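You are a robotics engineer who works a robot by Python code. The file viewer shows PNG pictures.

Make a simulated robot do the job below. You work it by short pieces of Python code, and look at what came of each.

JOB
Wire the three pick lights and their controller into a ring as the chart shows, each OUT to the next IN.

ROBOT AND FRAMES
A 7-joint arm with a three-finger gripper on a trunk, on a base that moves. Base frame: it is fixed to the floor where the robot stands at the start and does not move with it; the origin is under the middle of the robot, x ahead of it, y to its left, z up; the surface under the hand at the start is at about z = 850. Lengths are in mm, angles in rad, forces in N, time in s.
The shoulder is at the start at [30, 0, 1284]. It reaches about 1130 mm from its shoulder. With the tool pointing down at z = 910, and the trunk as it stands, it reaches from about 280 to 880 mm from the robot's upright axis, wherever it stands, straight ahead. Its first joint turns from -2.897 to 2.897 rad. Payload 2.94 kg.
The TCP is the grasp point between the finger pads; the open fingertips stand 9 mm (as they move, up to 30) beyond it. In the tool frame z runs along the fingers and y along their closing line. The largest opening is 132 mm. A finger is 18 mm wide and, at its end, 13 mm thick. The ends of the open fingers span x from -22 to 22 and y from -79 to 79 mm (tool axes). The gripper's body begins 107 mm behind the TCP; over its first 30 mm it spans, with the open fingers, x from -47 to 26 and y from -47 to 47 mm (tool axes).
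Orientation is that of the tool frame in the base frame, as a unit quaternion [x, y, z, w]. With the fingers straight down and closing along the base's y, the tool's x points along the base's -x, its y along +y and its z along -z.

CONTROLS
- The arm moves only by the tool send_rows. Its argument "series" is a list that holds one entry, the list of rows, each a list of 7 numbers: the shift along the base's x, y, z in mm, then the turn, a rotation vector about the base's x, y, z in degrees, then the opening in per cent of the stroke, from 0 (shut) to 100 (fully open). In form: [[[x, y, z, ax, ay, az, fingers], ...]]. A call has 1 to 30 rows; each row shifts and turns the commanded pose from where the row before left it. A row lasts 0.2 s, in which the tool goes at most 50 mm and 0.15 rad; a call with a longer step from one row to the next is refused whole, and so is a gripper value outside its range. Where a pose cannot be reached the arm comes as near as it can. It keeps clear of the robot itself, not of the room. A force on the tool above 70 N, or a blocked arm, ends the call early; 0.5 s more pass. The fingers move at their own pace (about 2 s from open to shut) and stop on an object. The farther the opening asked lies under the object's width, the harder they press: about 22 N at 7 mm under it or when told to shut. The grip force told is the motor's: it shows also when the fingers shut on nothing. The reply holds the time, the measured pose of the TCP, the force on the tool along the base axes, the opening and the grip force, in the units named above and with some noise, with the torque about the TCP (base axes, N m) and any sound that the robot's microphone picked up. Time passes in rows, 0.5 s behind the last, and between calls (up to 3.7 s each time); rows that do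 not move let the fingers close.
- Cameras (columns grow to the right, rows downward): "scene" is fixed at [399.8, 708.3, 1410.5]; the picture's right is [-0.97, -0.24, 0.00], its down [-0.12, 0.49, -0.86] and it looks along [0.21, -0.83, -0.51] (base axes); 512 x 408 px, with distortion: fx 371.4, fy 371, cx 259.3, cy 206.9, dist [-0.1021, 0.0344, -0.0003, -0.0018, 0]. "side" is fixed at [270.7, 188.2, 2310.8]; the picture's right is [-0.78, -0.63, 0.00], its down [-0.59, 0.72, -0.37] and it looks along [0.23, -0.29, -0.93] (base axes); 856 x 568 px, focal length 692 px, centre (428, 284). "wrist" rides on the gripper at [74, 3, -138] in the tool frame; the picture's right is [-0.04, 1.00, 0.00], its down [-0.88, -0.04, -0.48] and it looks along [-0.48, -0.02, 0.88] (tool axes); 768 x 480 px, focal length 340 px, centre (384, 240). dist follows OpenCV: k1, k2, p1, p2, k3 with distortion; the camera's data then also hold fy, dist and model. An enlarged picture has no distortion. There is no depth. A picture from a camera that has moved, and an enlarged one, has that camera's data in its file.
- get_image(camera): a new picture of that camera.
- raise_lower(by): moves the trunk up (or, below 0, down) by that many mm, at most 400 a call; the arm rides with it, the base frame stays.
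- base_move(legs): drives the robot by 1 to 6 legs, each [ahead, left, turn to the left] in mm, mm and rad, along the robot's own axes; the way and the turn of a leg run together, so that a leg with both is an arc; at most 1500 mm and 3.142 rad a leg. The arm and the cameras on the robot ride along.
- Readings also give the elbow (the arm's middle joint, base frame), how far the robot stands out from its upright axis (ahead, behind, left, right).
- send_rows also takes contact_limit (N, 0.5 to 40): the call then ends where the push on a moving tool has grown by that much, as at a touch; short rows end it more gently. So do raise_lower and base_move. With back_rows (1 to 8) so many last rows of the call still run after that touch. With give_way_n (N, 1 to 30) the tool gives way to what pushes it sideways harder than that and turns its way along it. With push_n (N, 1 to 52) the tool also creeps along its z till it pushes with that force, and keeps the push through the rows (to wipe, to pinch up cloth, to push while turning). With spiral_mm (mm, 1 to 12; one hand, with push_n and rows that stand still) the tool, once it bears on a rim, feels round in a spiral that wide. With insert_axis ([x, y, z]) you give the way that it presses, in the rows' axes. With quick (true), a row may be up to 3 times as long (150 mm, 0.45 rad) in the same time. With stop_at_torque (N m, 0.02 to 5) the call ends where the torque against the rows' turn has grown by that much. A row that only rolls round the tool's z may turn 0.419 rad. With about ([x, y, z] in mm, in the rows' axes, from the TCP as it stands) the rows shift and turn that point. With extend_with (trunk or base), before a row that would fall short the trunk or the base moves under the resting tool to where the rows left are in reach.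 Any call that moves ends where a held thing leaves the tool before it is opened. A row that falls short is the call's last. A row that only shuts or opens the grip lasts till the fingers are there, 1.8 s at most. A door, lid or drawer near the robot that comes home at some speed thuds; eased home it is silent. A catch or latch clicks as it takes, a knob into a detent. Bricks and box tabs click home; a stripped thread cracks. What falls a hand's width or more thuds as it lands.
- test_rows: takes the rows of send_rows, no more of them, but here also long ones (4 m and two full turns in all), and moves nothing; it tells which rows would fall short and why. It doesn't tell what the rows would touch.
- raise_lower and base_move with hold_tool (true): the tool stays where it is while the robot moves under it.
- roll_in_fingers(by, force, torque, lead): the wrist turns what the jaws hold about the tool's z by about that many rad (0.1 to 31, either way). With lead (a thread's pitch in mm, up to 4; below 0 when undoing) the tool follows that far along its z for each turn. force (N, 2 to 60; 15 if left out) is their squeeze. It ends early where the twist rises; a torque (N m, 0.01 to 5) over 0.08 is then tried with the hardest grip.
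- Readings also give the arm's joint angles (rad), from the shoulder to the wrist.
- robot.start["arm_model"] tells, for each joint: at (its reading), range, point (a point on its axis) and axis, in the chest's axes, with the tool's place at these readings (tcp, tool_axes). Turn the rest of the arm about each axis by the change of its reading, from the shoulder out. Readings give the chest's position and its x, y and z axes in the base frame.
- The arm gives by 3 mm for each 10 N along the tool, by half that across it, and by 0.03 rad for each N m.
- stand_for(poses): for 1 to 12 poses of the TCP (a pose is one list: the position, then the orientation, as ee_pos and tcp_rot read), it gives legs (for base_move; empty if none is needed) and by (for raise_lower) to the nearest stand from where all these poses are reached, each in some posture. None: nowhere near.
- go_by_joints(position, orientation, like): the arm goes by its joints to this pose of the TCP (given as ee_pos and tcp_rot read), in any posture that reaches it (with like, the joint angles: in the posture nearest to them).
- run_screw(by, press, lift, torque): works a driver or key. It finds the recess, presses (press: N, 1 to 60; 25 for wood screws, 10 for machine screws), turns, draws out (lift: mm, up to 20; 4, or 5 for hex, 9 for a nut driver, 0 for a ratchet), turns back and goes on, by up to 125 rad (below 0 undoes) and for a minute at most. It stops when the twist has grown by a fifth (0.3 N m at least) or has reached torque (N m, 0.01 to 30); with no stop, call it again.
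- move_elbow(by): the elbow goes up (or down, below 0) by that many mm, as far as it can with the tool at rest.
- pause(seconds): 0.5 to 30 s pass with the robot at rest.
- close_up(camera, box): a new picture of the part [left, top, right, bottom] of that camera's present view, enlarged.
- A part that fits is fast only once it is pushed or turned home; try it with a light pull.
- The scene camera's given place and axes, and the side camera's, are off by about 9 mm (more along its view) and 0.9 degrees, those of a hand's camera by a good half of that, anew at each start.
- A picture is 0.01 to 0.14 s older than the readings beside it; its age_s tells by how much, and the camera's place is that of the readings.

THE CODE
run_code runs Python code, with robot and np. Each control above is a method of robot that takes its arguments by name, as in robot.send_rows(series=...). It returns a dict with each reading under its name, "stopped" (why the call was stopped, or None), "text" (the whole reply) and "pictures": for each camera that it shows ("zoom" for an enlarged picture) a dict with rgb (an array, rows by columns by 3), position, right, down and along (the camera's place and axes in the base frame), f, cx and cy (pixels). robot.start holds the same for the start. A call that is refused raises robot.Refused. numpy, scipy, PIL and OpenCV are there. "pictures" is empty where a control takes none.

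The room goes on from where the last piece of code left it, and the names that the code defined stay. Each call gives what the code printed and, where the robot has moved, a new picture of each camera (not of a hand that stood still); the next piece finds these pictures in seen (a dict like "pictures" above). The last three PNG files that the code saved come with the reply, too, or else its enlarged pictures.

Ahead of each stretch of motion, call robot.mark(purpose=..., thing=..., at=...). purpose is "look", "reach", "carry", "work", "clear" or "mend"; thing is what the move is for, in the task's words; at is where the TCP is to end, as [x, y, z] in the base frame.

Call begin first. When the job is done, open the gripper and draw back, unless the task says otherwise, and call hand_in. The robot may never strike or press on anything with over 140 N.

Request:
begin()

```text
The code runs in /workdir/runs/start0.
time: 0.0
ee_pos: [294.1, -440.9, 1204.2]
tcp_rot: [0.0, 1.0, 0.0, -0.001]
wrist_force: [0.4, 0.1, -0.3]
moment: [0.01, 0.0, -0.04]
gripper_width: 132.0
finger_force: 0.0
joint angles: [1.031, 0.089, 0.365, 1.759, 0.0, 0.927, -1.031]
elbow: [110.7, -134.2, 1690.7]
trunk travel left (down, up): [-347.0, 193.0]
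robot x, y, heading: [-0.4, 0.6, 0.005]
stands out: [357.0, 270.0, 270.0, 530.0]
chest position: [2.1, -2.6, 1282.3]
chest axes: [[1.0, 0.0, -0.0023], [0.0, 1.0, 0.0021], [0.0023, -0.0021, 1.0]]
at 0 s; pictures: scene, wrist, side
```

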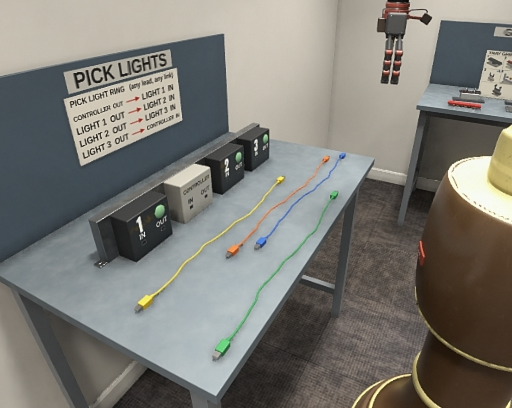

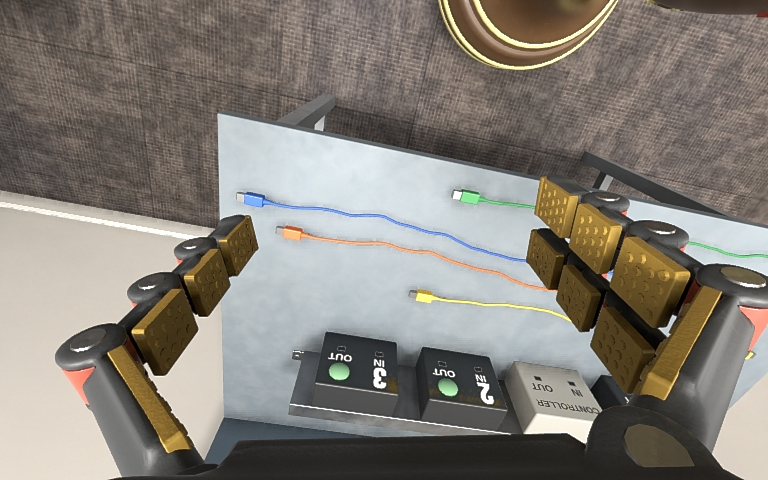

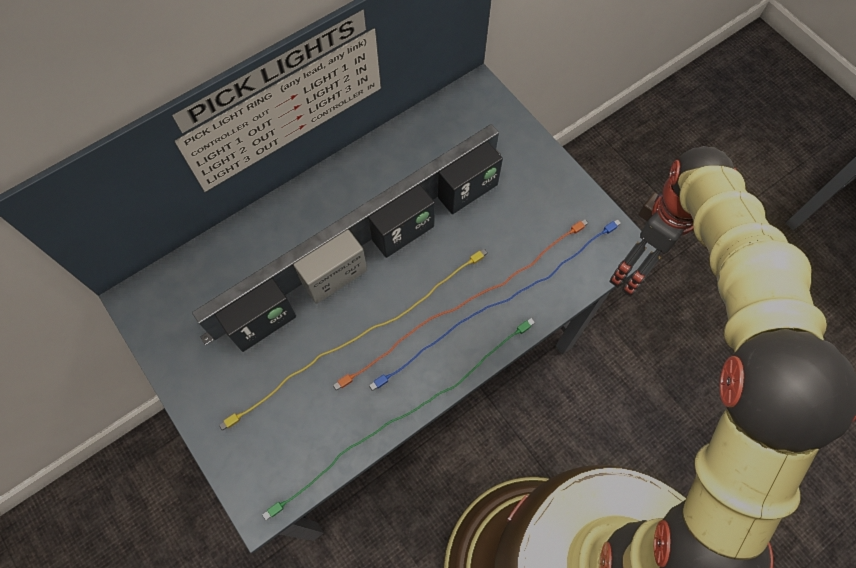

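```python
print(robot.start.keys())
print(robot.start['arm_model'])
for k,v in robot.start['pictures'].items():
    print(k,{a:(b if a!='rgb' else b.shape) for a,b in v.items()})
from PIL import Image
def save(p,name):
    Image.fromarray(np.asarray(p['rgb']).astype(np.uint8)).save(name)
a=robot.close_up(camera='scene',box=[50,40,200,170]); save(a['pictures']['zoom'],'a.png')
a=robot.close_up(camera='scene',box=[85,115,285,275]); save(a['pictures']['zoom'],'b.png')
a=robot.close_up(camera='wrist',box=[280,300,620,450]); save(a['pictures']['zoom'],'c.png')
print({a:(b if a!='rgb' else b.shape) for a,b in a['pictures']['zoom'].items()})
```

```text
dict_keys(['stopped', 'text', 'time', 'ee_pos', 'tcp_rot', 'wrist_force', 'moment', 'gripper_width', 'finger_force', 'joint angles', 'elbow', 'trunk travel left (down, up)', 'robot x, y, heading', 'stands out', 'chest position', 'chest axes', 'pictures', 'arm_model'])
{'at': [1.03219, 0.08901, 0.36425, 1.75999, 0.00052, 0.9266, -1.03219], 'range': [[-2.86234, 2.86234], [-1.46608, 2.05949], [-0.45379, 1.65806], [0.03491, 2.56563], [-2.86234, 2.86234], [-2.00713, 2.00713], [-3.00197, 3.00197]], 'point': [[27.4, 2.3, -176.9], [27.0, 2.6, 1.1], [36.7, -14.0, 223.9], [105.7, -129.8, 407.1], [172.8, -242.0, 361.6], [288.5, -435.3, 194.1], [288.7, -435.5, 124.1]], 'axis': [[0.0023, -0.0021, -1.0], [0.8584, 0.513, 0.0009], [0.8584, 0.513, 0.0009], [0.8584, 0.513, 0.0009], [0.412, -0.6885, -0.5969], [0.8585, 0.5127, 0.0013], [0.0034, -0.0033, -1.0]], 'slides': [False, False, False, False, False, False, False], 'tcp': [289.4, -436.1, -73.9], 'tool_axes': [[-1.0, 0.0002, -0.0034], [0.0002, 1.0, -0.0033], [0.0034, -0.0033, -1.0]]}
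scene {'position': array([ 399.8,  708.3, 1410.5]), 'right': array([-0.9699, -0.2434,  0.    ]), 'down': array([-0.124 ,  0.494 , -0.8606]), 'along': array([ 0.2095, -0.8347, -0.5093]), 'f': 371.4, 'cx': 259.3, 'cy': 206.9, 'fy': 371.0, 'dist': array([-0.1021,  0.0344, -0.0003, -0.0018,  0.    ]), 'model': 'radial', 'age_s': 0.072, 'rgb': (408, 512, 3)}
wrist {'position': array([ 220.3, -438.7, 1342.9]), 'right': array([4.60e-02, 9.99e-01, 2.00e-04]), 'down': array([ 0.8794, -0.0406,  0.4742]), 'along': array([ 0.4737, -0.0217, -0.8804]), 'f': 340.5, 'cx': 384.0, 'cy': 240.0, 'age_s': 0.04, 'rgb': (480, 768, 3)}
side {'position': array([ 270.7,  188.2, 2310.8]), 'right': array([-0.7754, -0.6315,  0.    ]), 'down': array([-0.5863,  0.7199, -0.3714]), 'along': array([ 0.2346, -0.288 , -0.9285]), 'f': 691.6, 'cx': 428.0, 'cy': 284.0, 'age_s': 0.108, 'rgb': (568, 856, 3)}
{'position': array([ 220.3, -438.7, 1342.9]), 'right': array([4.60e-02, 9.99e-01, 2.00e-04]), 'down': array([ 0.8794, -0.0406,  0.4742]), 'along': array([ 0.4737, -0.0217, -0.8804]), 'f': 769.2, 'cx': 234.9, 'cy': -62.1, 'age_s': 0.04, 'rgb': (480, 768, 3)}
at 0 s; pictures: a.png, b.png, c.png
```

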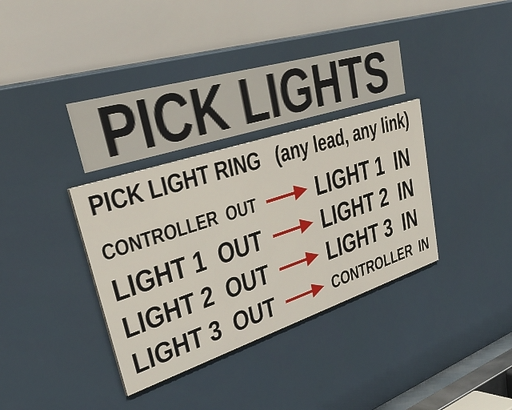

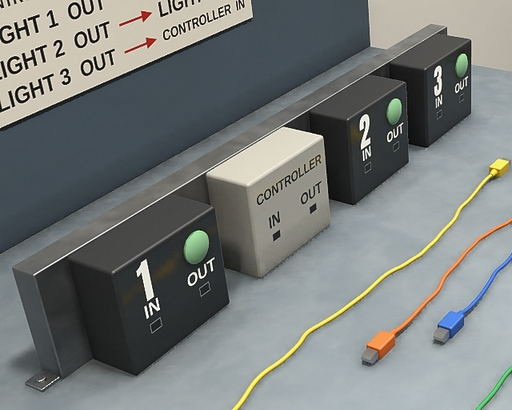

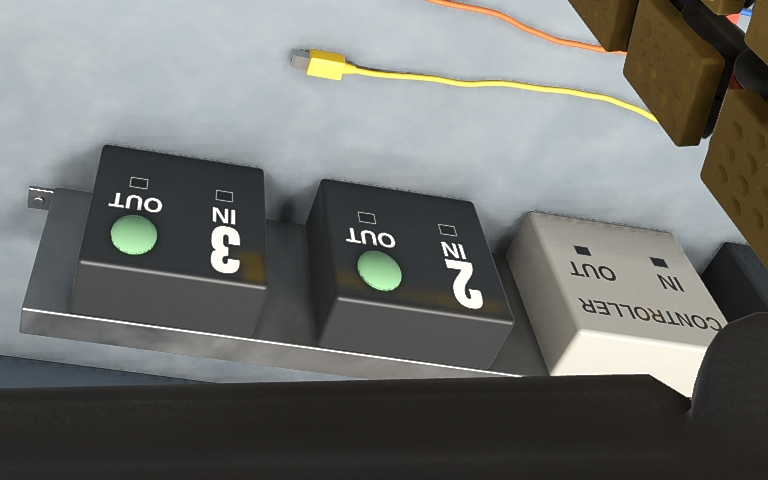

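```python
def zoom(cam,box,name=None):
    p=robot.close_up(camera=cam,box=[float(x) for x in box])['pictures']['zoom']
    if name: save(p,name)
    return p
z1=zoom('wrist',[220,180,320,245],'a.png')
z2=zoom('wrist',[320,325,400,375],'b.png')
z3=zoom('scene',[195,325,255,373],'c.png')
```

```text
at 0 s; pictures: a.png, b.png, c.png
```

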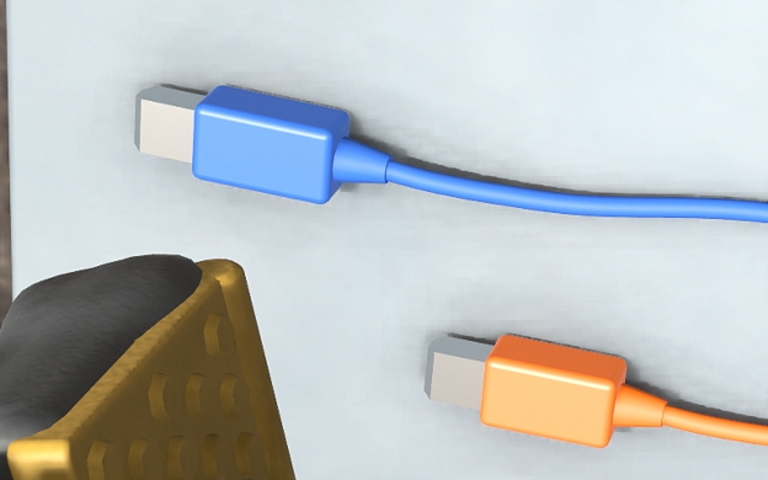

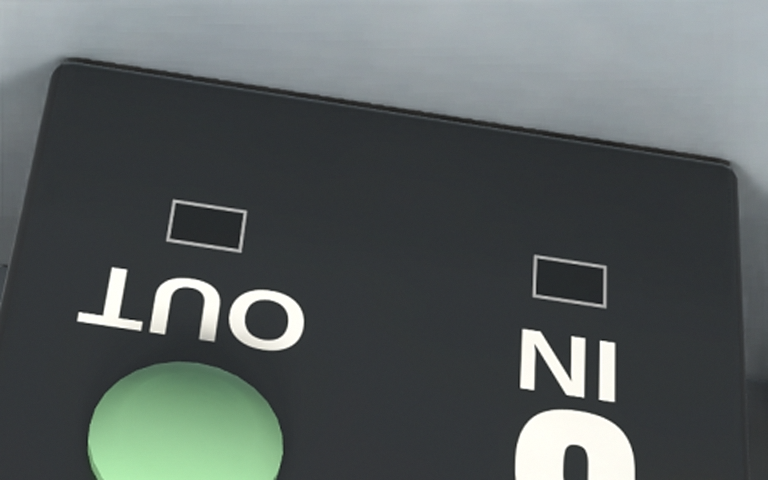

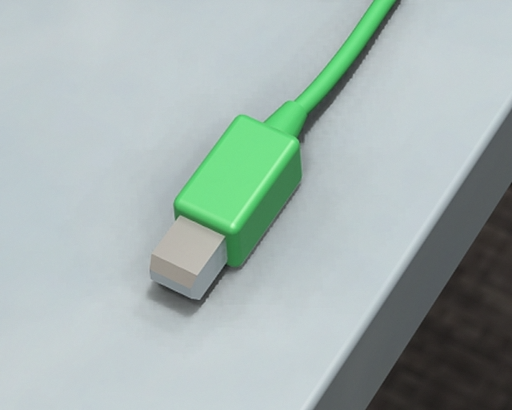

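```python
z1=zoom('scene',[100,180,180,270],'a.png')
z2=zoom('scene',[155,155,225,230],'b.png')
z3=zoom('scene',[200,115,280,200],'c.png')
for z in (z1,z2,z3): print({a:(b if a!='rgb' else b.shape) for a,b in z.items()})
```

```text
{'position': array([ 399.8,  708.3, 1410.5]), 'right': array([-0.9699, -0.2434,  0.    ]), 'down': array([-0.124 ,  0.494 , -0.8606]), 'along': array([ 0.2095, -0.8347, -0.5093]), 'f': 1655.8, 'cx': 795.1, 'cy': 122.1, 'age_s': 0.072, 'rgb': (410, 512, 3)}
{'position': array([ 399.8,  708.3, 1410.5]), 'right': array([-0.9699, -0.2434,  0.    ]), 'down': array([-0.124 ,  0.494 , -0.8606]), 'along': array([ 0.2095, -0.8347, -0.5093]), 'f': 2008.6, 'cx': 633.1, 'cy': 283.3, 'age_s': 0.072, 'rgb': (410, 512, 3)}
{'position': array([ 399.8,  708.3, 1410.5]), 'right': array([-0.9699, -0.2434,  0.    ]), 'down': array([-0.124 ,  0.494 , -0.8606]), 'along': array([ 0.2095, -0.8347, -0.5093]), 'f': 1773.0, 'cx': 348.5, 'cy': 442.6, 'age_s': 0.072, 'rgb': (410, 512, 3)}
at 0 s; pictures: a.png, b.png, c.png
```

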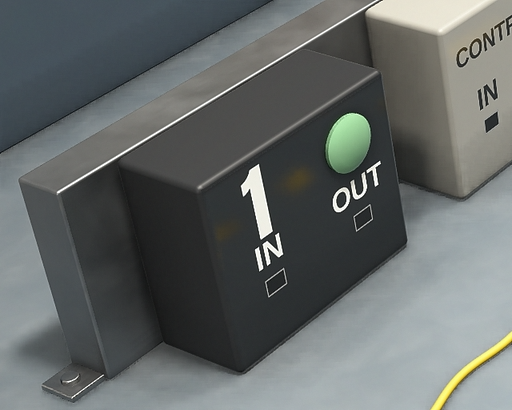

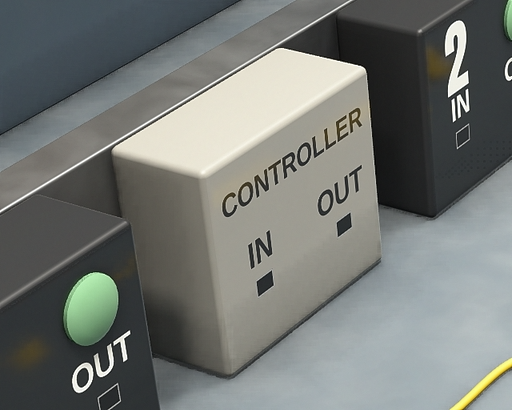

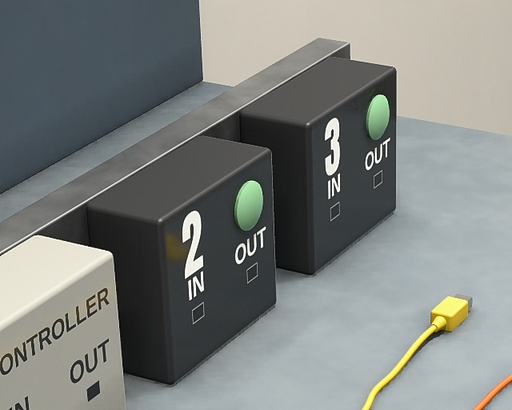

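```python
import cv2
from scipy.spatial.transform import Rotation as Rot
np.set_printoptions(precision=2,suppress=True,linewidth=160)
P0=robot.start['pictures']
def ray(p,u,v):
    if 'dist' in p and p['dist'] is not None:
        K=np.array([[p['f'],0,p['cx']],[0,p.get('fy',p['f']),p['cy']],[0,0,1]])
        x,y=cv2.undistortPoints(np.array([[[u,v]]],float),K,np.array(p['dist']))[0,0]
    else:
        x=(u-p['cx'])/p['f']; y=(v-p['cy'])/p['f']
    d=x*np.array(p['right'])+y*np.array(p['down'])+np.array(p['along'])
    return np.array(p['position'],float),d/np.linalg.norm(d)
def onz(p,u,v,z):
    o,d=ray(p,u,v); return o+d*(z-o[2])/d[2]
def tri(obs):
    A=np.zeros((3,3));b=np.zeros(3);rs=[]
    for p,u,v in obs:
        o,d=ray(p,u,v);M=np.eye(3)-np.outer(d,d);A+=M;b+=M@o;rs.append((o,M))
    X=np.linalg.solve(A,b)
    return X,np.array([np.linalg.norm(M@(X-o)) for o,M in rs])
S,W,D=P0['scene'],P0['wrist'],P0['side']
pts={'blueR':[(S,343,155),(W,253,199),(D,611,227)],
'orangeR':[(S,325,160),(W,292,232),(D,578,227)],
'greenR':[(S,334,195),(W,469,197),(D,524,326)],
'yellowR':[(S,280,179),(W,424,296),(D,477,257)],
'yellowL':[(S,146,301),(D,231,420)],
'orangeL':[(S,234,249),(D,345,381)],
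'blueL':[(S,261,242),(D,380,382)],
'greenL':[(S,222,347),(D,274,510)],
'tabFR':[(S,375,158),(W,218,113)],
'tabFL':[(S,220,399),(D,251,551)],
'Cin':[(S,191.5,207),(W,571,383),(D,328,290)],
'Cout':[(S,206.5,196),(W,537.5,378),(D,354,273)],
}
for k,o in pts.items(): print(k,*tri(o))
```

```text
blueR [ 401.76 -643.87  862.03] [7.46 1.94 5.79]
orangeR [ 464.32 -598.81  852.95] [8.87 1.7  7.25]
greenR [ 414.23 -318.93  859.45] [5.54 1.46 4.11]
yellowR [ 597.3  -384.95  859.94] [6.1  1.25 4.96]
yellowL [759.6  235.71 864.05] [2.49 2.49]
orangeL [633.51  24.36 865.43] [1.04 1.04]
blueL [576.04 -21.27 863.93] [2.49 2.49]
greenL [567.09 308.83 870.17] [0.44 0.44]
tabFR [ 282.14 -668.18  853.82] [4.86 4.86]
tabFL [547.45 393.81 852.9 ] [4.32 4.32]
Cin [ 794.29 -101.02  890.18] [1.99 1.92 2.86]
Cout [ 776.37 -168.36  890.81] [1.5  1.88 2.45]
at 0 s; pictures: none, as the robot has not moved
```

```python
def proj(p,X):
    X=np.atleast_2d(np.array(X,float))-np.array(p['position'])
    z=X@np.array(p['along']);x=X@np.array(p['right'])/z;y=X@np.array(p['down'])/z
    if 'dist' in p and p['dist'] is not None:
        k1,k2,p1,p2,k3=p['dist'];r2=x*x+y*y;s=1+k1*r2+k2*r2*r2+k3*r2**3
        x,y=x*s+2*p1*x*y+p2*(r2+2*x*x),y*s+p1*(r2+2*y*y)+2*p2*x*y
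    return np.squeeze(np.c_[x*p['f']+p['cx'],y*p.get('fy',p['f'])+p['cy']])
SZ={'wrist':(768,480),'scene':(512,408),'side':(856,568)}
def zat(cam,u,v,k=6,name=None):
    w,h=SZ[cam];a,b=w/k/2,h/k/2
    u=min(max(u,a),w-a);v=min(max(v,b),h-b)
    return zoom(cam,[u-a,v-b,u+a,v+b],name)
zy=zat('wrist',424,296,10,'a.png')
zg=zat('scene',395,45,4,'b.png')
zs=zat('side',635,262,6,'c.png')
r=robot.close_up(camera='wrist',box=[0,0,128,80]);print(r.keys());print(r['text'])
for z in (zy,zg,zs): print({a:(b if a!='rgb' else b.shape) for a,b in z.items()})
```

```text
dict_keys(['stopped', 'text', '6.00 times; it has an f, cx and cy of its own', 'pictures'])
6.00 times; it has an f, cx and cy of its own
{'position': array([ 220.3, -438.7, 1342.9]), 'right': array([0.05, 1.  , 0.  ]), 'down': array([ 0.88, -0.04,  0.47]), 'along': array([ 0.47, -0.02, -0.88]), 'f': 3405.2, 'cx': -16.0, 'cy': -320.0, 'age_s': 0.04, 'rgb': (480, 768, 3)}
{'position': array([ 399.8,  708.3, 1410.5]), 'right': array([-0.97, -0.24,  0.  ]), 'down': array([-0.12,  0.49, -0.86]), 'along': array([ 0.21, -0.83, -0.51]), 'f': 1348.9, 'cx': -260.7, 'cy': 795.5, 'age_s': 0.072, 'rgb': (410, 512, 3)}
{'position': array([ 270.7,  188.2, 2310.8]), 'right': array([-0.78, -0.63,  0.  ]), 'down': array([-0.59,  0.72, -0.37]), 'along': array([ 0.23, -0.29, -0.93]), 'f': 4151.5, 'cx': -814.6, 'cy': 416.1, 'age_s': 0.108, 'rgb': (568, 856, 3)}
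at 0 s; pictures: a.png, b.png, c.png
```

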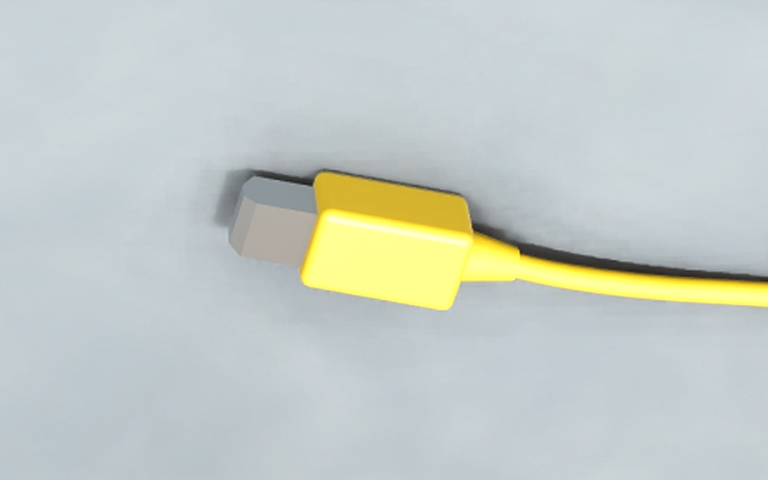

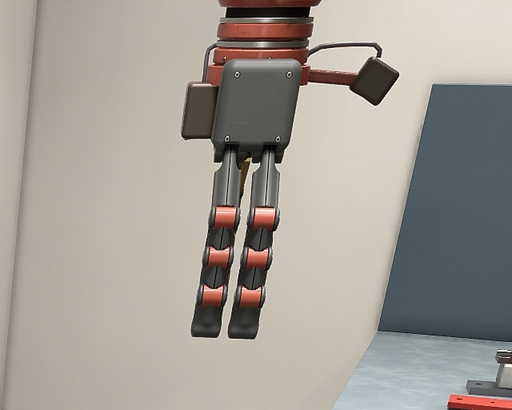

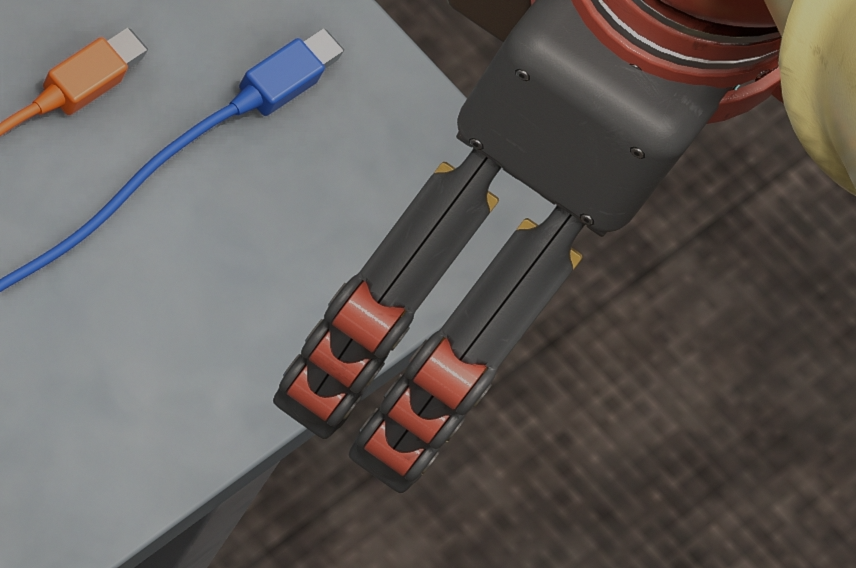

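```python
c=[onz(zy,u,v,866) for u,v in [(321,209),(474,233),(452,312),(300,287)]]
print(np.array(c));print([np.linalg.norm(c[i]-c[(i+1)%4]) for i in range(4)])
for zz in (848,850,852,854): print(zz,onz(zy,316,170,zz),onz(zy,468,195,zz))
n=[onz(zy,u,v,863) for u,v in [(255,204),(316,214),(302,268),(241,259),(229,246),(241,200)]]
print(np.array(n))
print(onz(zy,519,266,858),onz(zy,467,257,858))
z2=zoom('wrist',[320,325,400,375])
def onplane(p,u,v,n,d0):
    o,d=ray(p,u,v);n=np.array(n);return o+d*(d0-o@n)/(d@n)
th=np.radians(-14);U=np.array([np.cos(th),np.sin(th),0]);V=np.array([-np.sin(th),np.cos(th),0])
for q in ([(174,200),(246,210),(241,251),(167,241)],[(535,256),(606,266),(605,307),(533,296)],[(60,62),(736,166)]):
    X=np.array([onplane(z2,u,v,U,795) for u,v in q]);print(np.c_[X@U,X@V,X[:,2]])
zf1=zat('wrist',215,280,3,'a.png')
zf2=zat('wrist',580,255,3,'b.png')
```

```text
[[ 583.79 -396.81  866.  ]
 [ 590.21 -370.16  866.  ]
 [ 607.45 -373.66  866.  ]
 [ 600.65 -400.49  866.  ]]
[np.float64(27.4137401707784), np.float64(17.58756750702153), np.float64(27.67583730254312), np.float64(17.257553745284124)]
848 [ 588.81 -396.13  848.  ] [ 595.6  -368.84  848.  ]
850 [ 587.32 -396.3   850.  ] [ 594.09 -369.12  850.  ]
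852 [ 585.83 -396.47  852.  ] [ 592.57 -369.4   852.  ]
854 [ 584.34 -396.65  854.  ] [ 591.05 -369.68  854.  ]
[[ 584.46 -408.06  863.  ]
 [ 587.12 -397.42  863.  ]
 [ 598.84 -399.89  863.  ]
 [ 596.36 -410.62  863.  ]
 [ 593.4  -412.7   863.  ]
 [ 583.48 -410.49  863.  ]]
[ 604.12 -360.83  858.  ] [ 601.69 -370.14  858.  ]
[[ 795.   -362.78  884.44]
 [ 795.   -348.89  884.33]
 [ 795.   -348.82  894.63]
 [ 795.   -362.88  894.79]]
[[ 795.   -292.48  885.33]
 [ 795.   -278.5   885.26]
 [ 795.   -278.67  895.5 ]
 [ 795.   -292.65  895.35]]
[[ 795.   -389.41  852.85]
 [ 795.   -251.68  853.79]]
at 0 s; pictures: a.png, b.png
```

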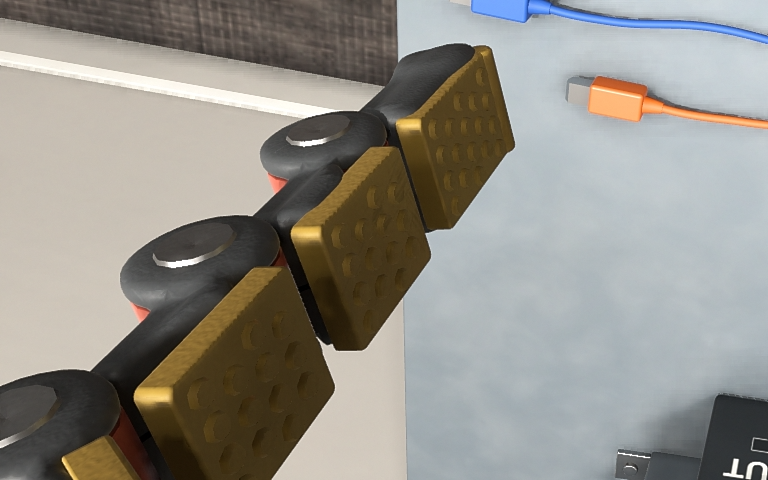

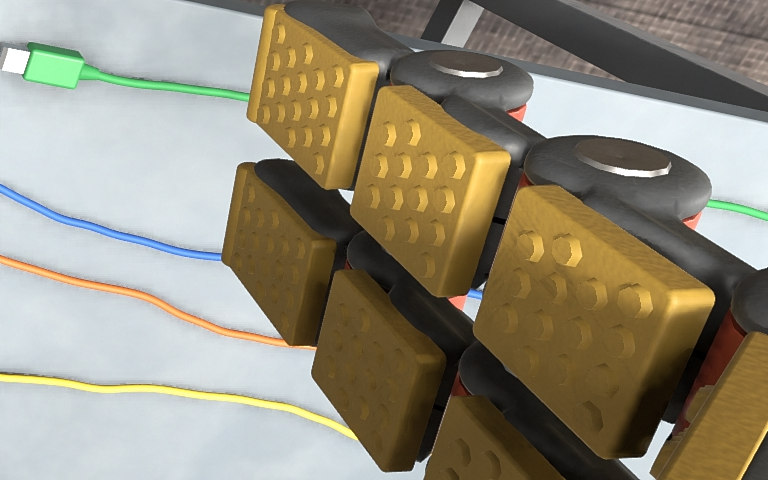

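```python
def pose(r): return np.array(r['ee_pos'],float),Rot.from_quat(r['tcp_rot']).as_matrix()
p0,R0=pose(robot.start)
print(robot.start['tcp_rot'],robot.start['ee_pos'])
def intool(p,pos,R):
    q=dict(p);q['position']=R.T@(np.array(p['position'])-pos)
    for k in('right','down','along'):q[k]=R.T@np.array(p[k])
    return q
t1=intool(zf1,p0,R0);t2=intool(zf2,p0,R0)
np.set_printoptions(precision=4)
print([t1[k] for k in('position','right','down','along')])
np.set_printoptions(precision=2)
for q in ([(490,48),(514,148),(450,228),(412,120)],[(398,148),(430,256),(365,349),(320,228)],[(282,268),(334,388),(170,392)]):
    print(np.array([onplane(t1,u,v,[0,1,0],-66) for u,v in q]))
for q in ([(267,7),(247,118),(329,188),(362,63)],[(239,165),(222,260),(293,345),(321,240)],[(381,87),(350,212),(440,296),(482,153)],[(522,187),(472,330),(610,459),(680,293)]):
    print(np.array([onplane(t2,u,v,[0,1,0],66) for u,v in q]))
g=intool(zg,p0,R0)
print(np.array([onplane(g,u,v,[0,1,0],72) for u,v in [(191,333),(219,335),(228,335),(256,337),(196,296),(266,298),(202,257),(273,259),(207,216),(279,218)]]))
zg2=zat('scene',393,66,8,'a.png')
```

```text
[0.0, 1.0, 0.0, -0.001] [294.1, -440.9, 1204.2]
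[array([  74.0773,    2.2   , -138.5521]), array([-0.046 ,  0.999 , -0.0003]), array([-0.8784, -0.0406, -0.476 ]), array([-0.4755, -0.0217,  0.8795])]
[[  8.45 -66.    12.98]
 [ -9.99 -66.    12.41]
 [ -7.73 -66.   -14.86]
 [ 10.92 -66.   -16.15]]
[[  9.6  -66.   -21.5 ]
 [ -7.5  -66.   -22.07]
 [ -7.07 -66.   -41.86]
 [ 10.75 -66.   -41.77]]
[[ 11.11 -66.   -49.82]
 [ -6.39 -66.   -49.35]
 [ 11.49 -66.   -68.93]]
[[ 26.19  66.    -0.35]
 [  9.19  66.    -0.31]
 [ 11.09  66.   -25.89]
 [ 28.05  66.   -26.78]]
[[  1.48  66.    -0.45]
 [-15.46  66.    -0.47]
 [-13.17  66.   -25.88]
 [  4.04  66.   -26.77]]
[[ 27.04  66.   -31.62]
 [ 10.81  66.   -31.51]
 [ 11.62  66.   -50.65]
 [ 27.98  66.   -50.44]]
[[ 27.63  66.   -56.74]
 [ 11.48  66.   -56.4 ]
 [ 12.34  66.   -75.39]
 [ 28.48  66.   -75.16]]
[[-33.5   72.     6.2 ]
 [-13.71  72.     6.66]
 [ -7.46  72.     6.36]
 [ 12.12  72.     6.81]
 [-34.21  72.   -19.71]
 [ 13.96  72.   -20.37]
 [-34.44  72.   -46.31]
 [ 13.75  72.   -46.71]
 [-35.55  72.   -73.47]
 [ 12.64  72.   -73.6 ]]
at 0 s; pictures: a.png
```

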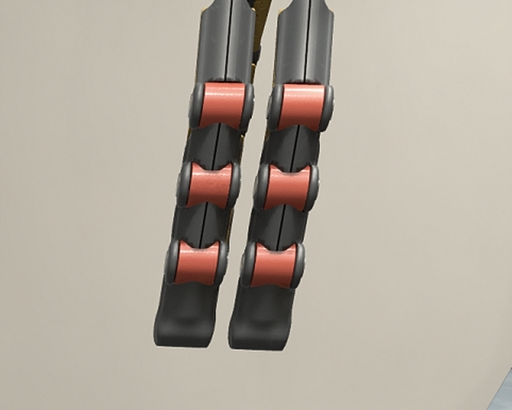

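```python
def T(u,v,z): return u*U+v*V+np.array([0,0,z],float)
def uvz(X):
    X=np.asarray(X,float);return np.stack([X@U,X@V,X[...,2]],-1)
RD=np.diag([-1.,1,-1])
def Ryaw(deg): return Rot.from_euler('z',deg,degrees=True).as_matrix()@RD
def yawof(R): return np.degrees(np.arctan2(-R[1,0],-R[0,0]))
def mosaic(cam,k=4):
    w,h=SZ[cam];out=np.zeros((h*k,w*k,3),np.uint8);q=None
    for i in range(k):
        for j in range(k):
            z=zoom(cam,[j*w/k,i*h/k,(j+1)*w/k,(i+1)*h/k])
            out[i*h:(i+1)*h,j*w:(j+1)*w]=z['rgb']
            if q is None:q=dict(z)
    q['rgb']=out;return q
import time
t=time.time()
M={}
M['w0']=mosaic('wrist',4);M['d0']=mosaic('side',4)
print(time.time()-t)
for k in M: print({a:(b if a!='rgb' else b.shape) for a,b in M[k].items()})
LOG=[('start',robot.start)]
from scipy.interpolate import PchipInterpolator
def path_rows(p_from,R_from,pts,R_to,g_to,g_from=None,vmax=42,wmax=0.14,nmin=3,turn=(0,1)):
    # smooth Bezier path through control points, eased in and out
    C=np.array([p_from]+list(pts),float)
    def bez(t):
        c=C.copy()
        while len(c)>1:c=(1-t)*c[:-1]+t*c[1:]
        return c[0]
    ts=np.linspace(0,1,400);B=np.array([bez(t) for t in ts])
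    L=np.r_[0,np.cumsum(np.linalg.norm(np.diff(B,axis=0),axis=1))]+ts*1e-6
    rv=Rot.from_matrix(R_to@R_from.T).as_rotvec()
    for n in range(nmin,31):
        x=np.linspace(0,1,n+1);a=0.25
        s=np.where(x<a,x*x/(2*a),np.where(x>1-a,1-a-(1-x)**2/(2*a),x-a/2))/(1-a)
        P=np.stack([np.interp(s*L[-1],L,B[:,i]) for i in range(3)],1)
        w=np.clip((s-turn[0])/(turn[1]-turn[0]),0,1)
        if np.linalg.norm(np.diff(P,axis=0),axis=1).max()<=vmax and np.diff(w).max()*np.linalg.norm(rv)<=wmax:break
    rows=[]
    for i in range(n):
        g=g_to if g_from is None else g_from+(g_to-g_from)*min(1,(i+1)/(0.8*n))
        rows.append([float(x) for x in (*(P[i+1]-P[i]),*np.degrees(rv*(w[i+1]-w[i])),g)])
    return rows
c=np.array(c);cen=c.mean(0);ax=(c[0]+c[3]-c[1]-c[2]);ax/=np.linalg.norm(ax);yw=np.degrees(np.arctan2(ax[1],ax[0]))
print(cen,yw)
tgt=cen-ax*9;tgt[2]=945
rows=path_rows(p0,R0,[tgt+[0,0,130],tgt],Ryaw(yw),36,100)
print(len(rows));print(robot.test_rows(series=[rows])['text'])
q=Rot.from_matrix(Ryaw(-14)).as_quat()
print(robot.stand_for(poses=[[*map(float,T(780,v,912)),*map(float,q)] for v in (-325,270)]+[[*map(float,T(680,410,878)),*map(float,Rot.from_matrix(Ryaw(76)).as_quat())]])['text'])
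```

```text
22.591869354248047
{'position': array([ 220.3, -438.7, 1342.9]), 'right': array([0.05, 1.  , 0.  ]), 'down': array([ 0.88, -0.04,  0.47]), 'along': array([ 0.47, -0.02, -0.88]), 'f': 1362.1, 'cx': 1536.0, 'cy': 960.0, 'age_s': 0.04, 'rgb': (1920, 3072, 3)}
{'position': array([ 270.7,  188.2, 2310.8]), 'right': array([-0.78, -0.63,  0.  ]), 'down': array([-0.59,  0.72, -0.37]), 'along': array([ 0.23, -0.29, -0.93]), 'f': 2766.4, 'cx': 1712.0, 'cy': 1136.0, 'age_s': 0.108, 'rgb': (2272, 3424, 3)}
[ 595.52 -385.28  866.  ] -103.88486039943666
18
every row is in reach
legs: [[150.0, -75.0, 0.0]]
by: 0.0
at 0 s; pictures: scene, wrist, side, 048_zoom.png, 049_zoom.png, 050_zoom.png
```

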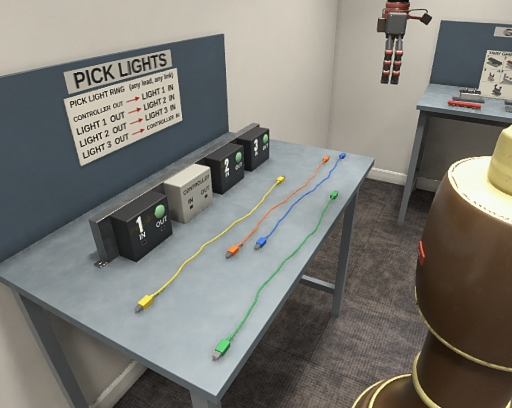

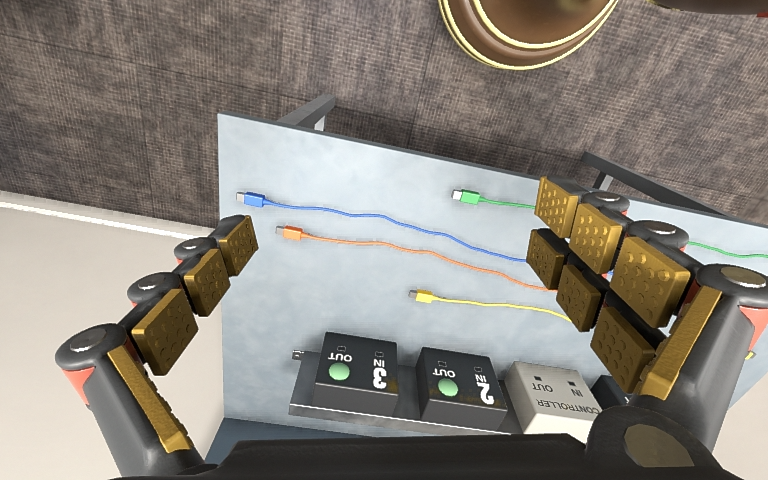

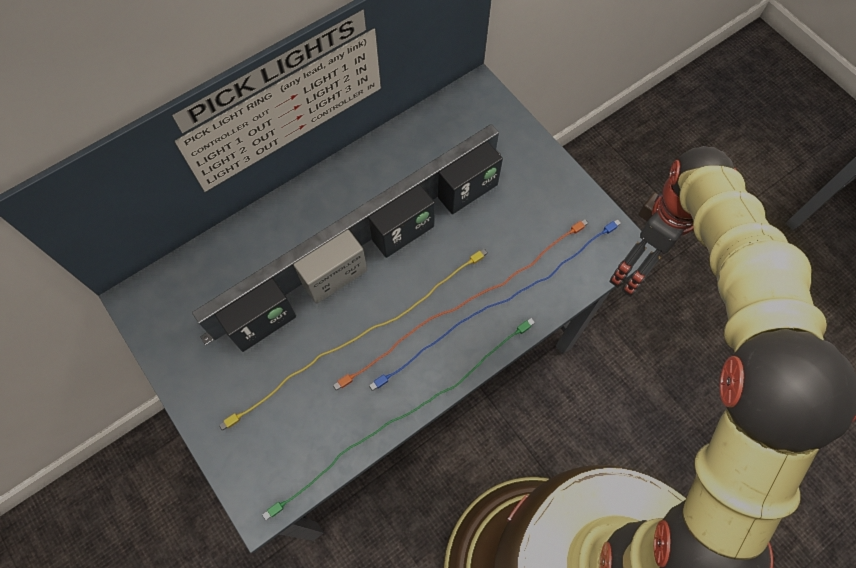

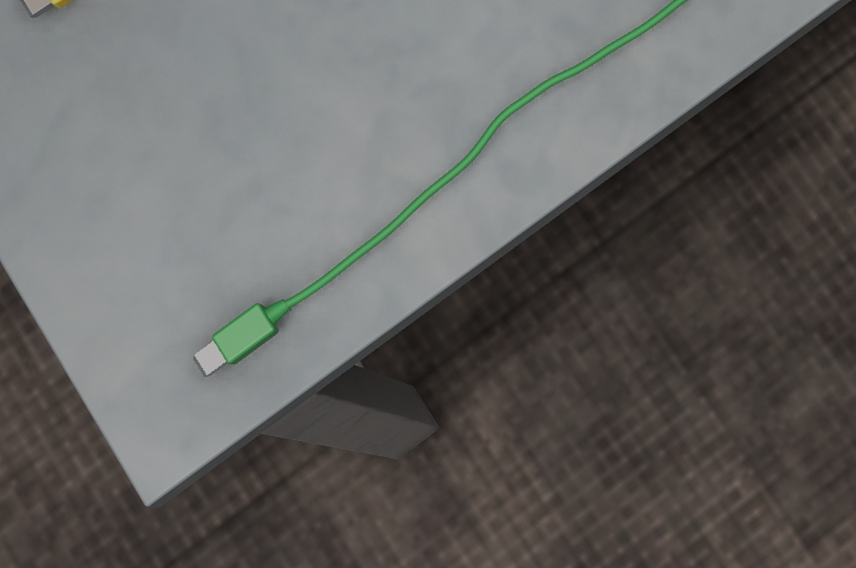

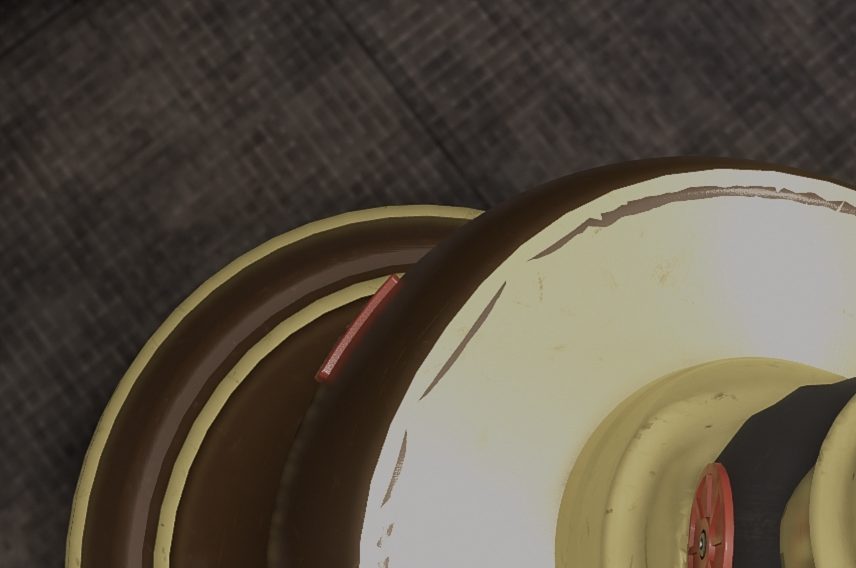

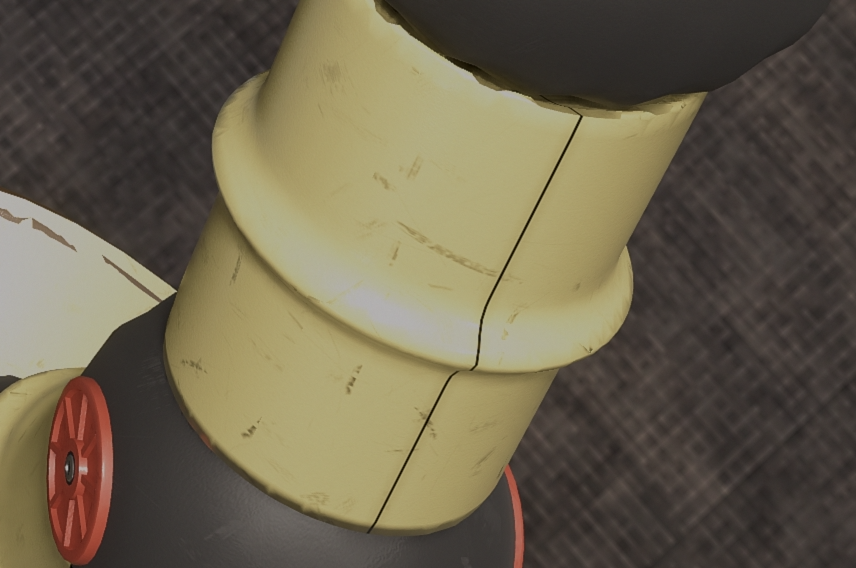

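```python
def test_pose(P,R,pf,Rf):
    row=[float(x) for x in (*(P-pf),*np.degrees(Rot.from_matrix(R@Rf.T).as_rotvec()),30)]
    return robot.test_rows(series=[[row]])['text']
for u,v,z,y in [(780,-325,912,-14),(790,-360,912,-14),(780,270,912,-14),(790,290,912,-14),(680,410,878,76),(475,437,878,76),(545,-527,878,-104)]:
    print((u,v,z,y),test_pose(T(u,v,z),Ryaw(y),p0,R0))
```

```text
(780, -325, 912, -14) every row is in reach
(790, -360, 912, -14) every row is in reach
(780, 270, 912, -14) every row is in reach
(790, 290, 912, -14) every row is in reach
(680, 410, 878, 76) every row is in reach
(475, 437, 878, 76) every row is in reach
(545, -527, 878, -104) every row is in reach
at 0 s; pictures: scene, wrist, side
```

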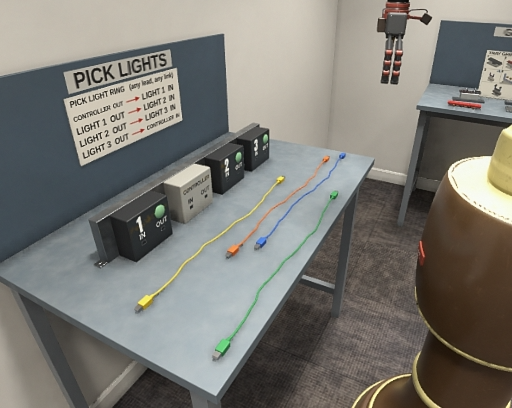

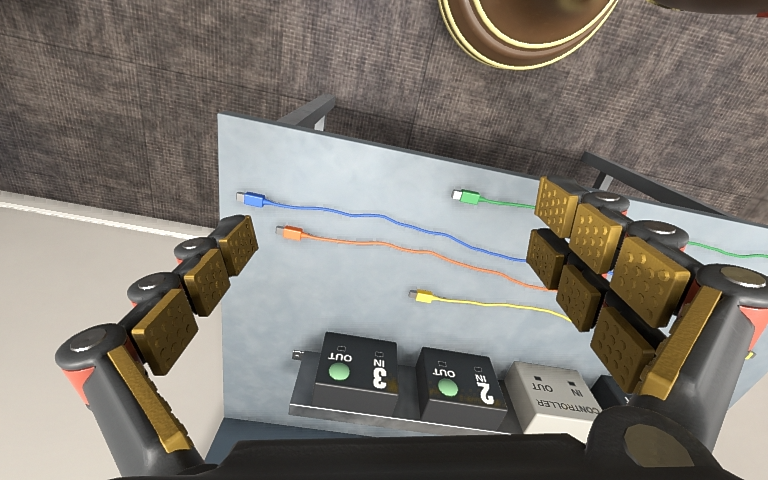

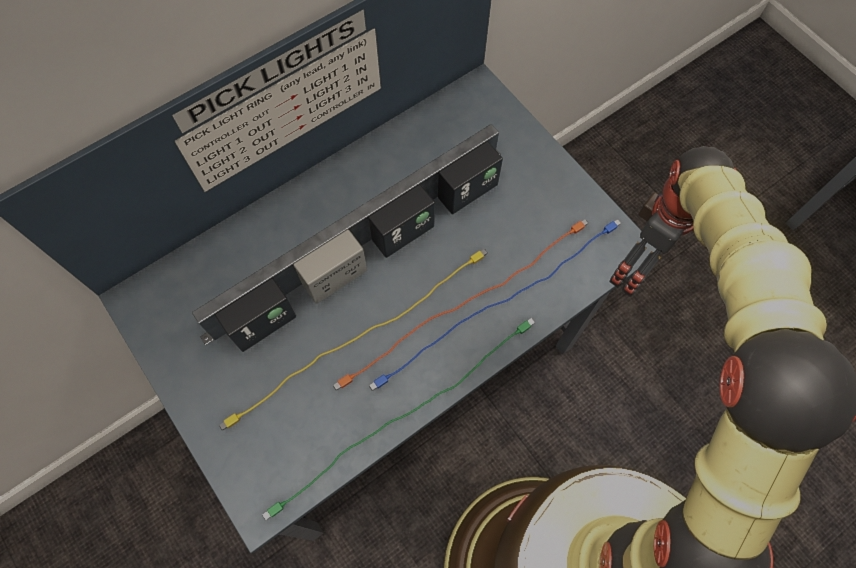

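```python
ST={'p':p0.copy(),'R':RD.copy(),'g':100}
def send(rows,name='',**kw):
    r=robot.send_rows(series=[rows],**kw)
    LOG.append((name,r))
    for w in rows:
        ST['p']=ST['p']+np.array(w[:3]);ST['R']=Rot.from_rotvec(w[3:6],degrees=True).as_matrix()@ST['R'];ST['g']=w[6]
    pm,Rm=pose(r)
    print(r['text'])
    print('uvz',uvz(pm),'cmd',uvz(ST['p']),'rot err deg',Rot.from_matrix(Rm@ST['R'].T).as_rotvec(degrees=True),'stopped',r['stopped'])
    return r
def L3(x): return [round(float(a),1) for a in x]
robot.mark(purpose='reach',thing='yellow lead, first plug',at=L3([tgt[0],tgt[1],882]))
r=send(rows,'hover yR')
print(r['pictures'].keys())
```

```text
time: 4.8
ee_pos: [595.3, -375.6, 947.6]
tcp_rot: [0.788, 0.616, -0.003, 0.001]
wrist_force: [0.6, -0.1, 0.7]
moment: [-0.02, 0.04, -0.03]
gripper_width: 48.1
finger_force: 0.0
joint angles: [0.585, 0.73, 0.419, 1.274, -0.007, 0.714, 1.234]
elbow: [339.5, -202.6, 1502.3]
joints allow a turn about the tool's z of: [1.745, -4.189]
trunk travel left (down, up): [-347.0, 193.0]
robot x, y, heading: [-0.4, 0.6, 0.005]
stands out: [664.0, 270.0, 270.0, 438.0]
chest position: [6.9, -2.1, 1282.5]
chest axes: [[1.0, 0.0, -0.0052], [0.0, 1.0, 0.0021], [0.0052, -0.0021, 1.0]]
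uvz [ 668.48 -220.43  947.6 ] cmd [ 671.02 -220.76  945.  ] rot err deg [-0.19  0.17 -0.08] stopped None
dict_keys([])
at 5 s; pictures: scene, wrist, side
```

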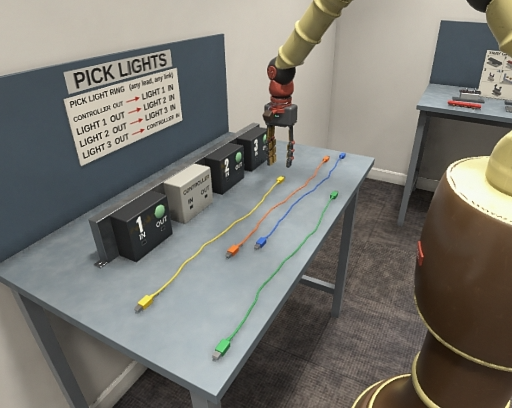

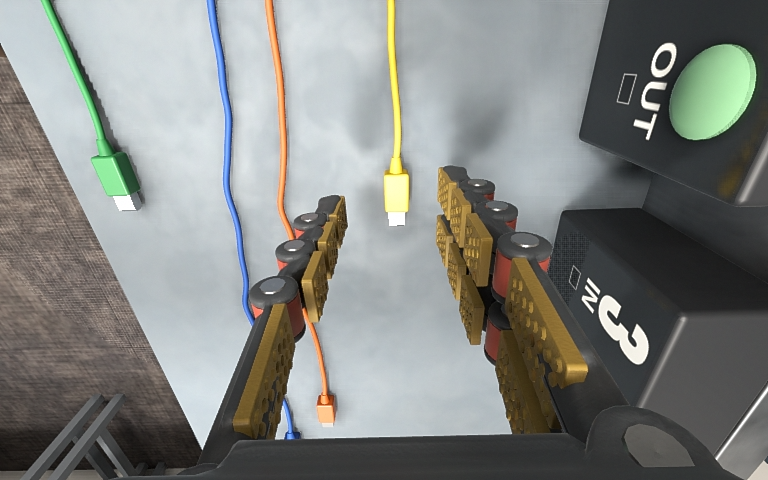

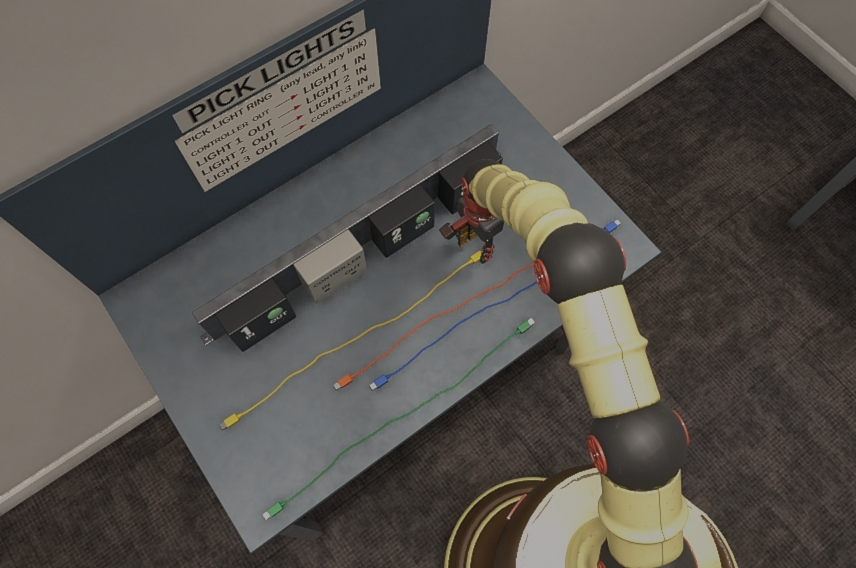

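```python
M['w1']=mosaic('wrist',4)
g=robot.get_image(camera='wrist');print(g['text'])
p1,R1=pose(r)
np.set_printoptions(precision=4)
for pic in (seen['wrist'],M['w1'],g['pictures']['wrist']):
    t1=intool(pic,p1,R1);print(pic['position'],[t1[k] for k in('position','right','down','along')])
np.set_printoptions(precision=2)
from PIL import ImageDraw
def crop(p,u,v,h,out=380):
    # crop about (u,v) with half-size h; continuous coords (pixel centre at +0.5)
    s=out/(2*h)
    A=np.array([[s,0,(0.5-(u-h))*s-0.5],[0,s,(0.5-(v-h))*s-0.5]])
    q=dict(p);q['rgb']=cv2.warpAffine(np.asarray(p['rgb']),A,(out,out),flags=cv2.INTER_CUBIC)
    q['f']=p['f']*s;q['cx']=(p['cx']-(u-h))*s;q['cy']=(p['cy']-(v-h))*s
    return q
def cropX(p,X,mm,out=380):
    u,v=proj(p,X);z=(np.array(X)-p['position'])@p['along']
    return crop(p,u,v,mm*p['f']/z,out)
def sheet(ps,name,cols=3):
    ims=[np.asarray(p['rgb']) if isinstance(p,dict) else p for p in ps]
    h=max(i.shape[0] for i in ims);w=max(i.shape[1] for i in ims);rws=(len(ims)+cols-1)//cols
    o=np.zeros((h*rws,w*cols,3),np.uint8)
    for k,i in enumerate(ims):o[(k//cols)*h:(k//cols)*h+i.shape[0],(k%cols)*w:(k%cols)*w+i.shape[1]]=i
    Image.fromarray(o).save(name)
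F={'y':[595.5,-390,862],'g':[414,-325,860],'o':[462,-600,860],'2o':T(795,-181,890),'3i':T(795,-285,890)}
sheet([cropX(M[m],X,32) for m in('w0','w1') for X in list(F.values())[:3]],'a.png')
sheet([cropX(M[m],X,32) for m in('w0','w1') for X in list(F.values())[3:]],'b.png',2)
save(crop(M['w1'],1560,960,480,960),'c.png')
```

```text
taken
[ 615.8 -304.3 1085.8] [array([  73.3154,    2.3892, -138.6446]), array([-0.0437,  0.999 , -0.0011]), array([-0.8788, -0.039 , -0.4755]), array([-0.475 , -0.02  ,  0.8797])]
[ 615.8 -304.3 1085.8] [array([  73.3154,    2.3892, -138.6446]), array([-0.0437,  0.999 , -0.0011]), array([-0.8788, -0.039 , -0.4755]), array([-0.475 , -0.02  ,  0.8797])]
[ 615.8 -304.3 1085.8] [array([  73.3154,    2.3892, -138.6446]), array([-0.0437,  0.999 , -0.0011]), array([-0.8788, -0.039 , -0.4755]), array([-0.475 , -0.02  ,  0.8797])]
at 5 s; pictures: a.png, b.png, c.png
```

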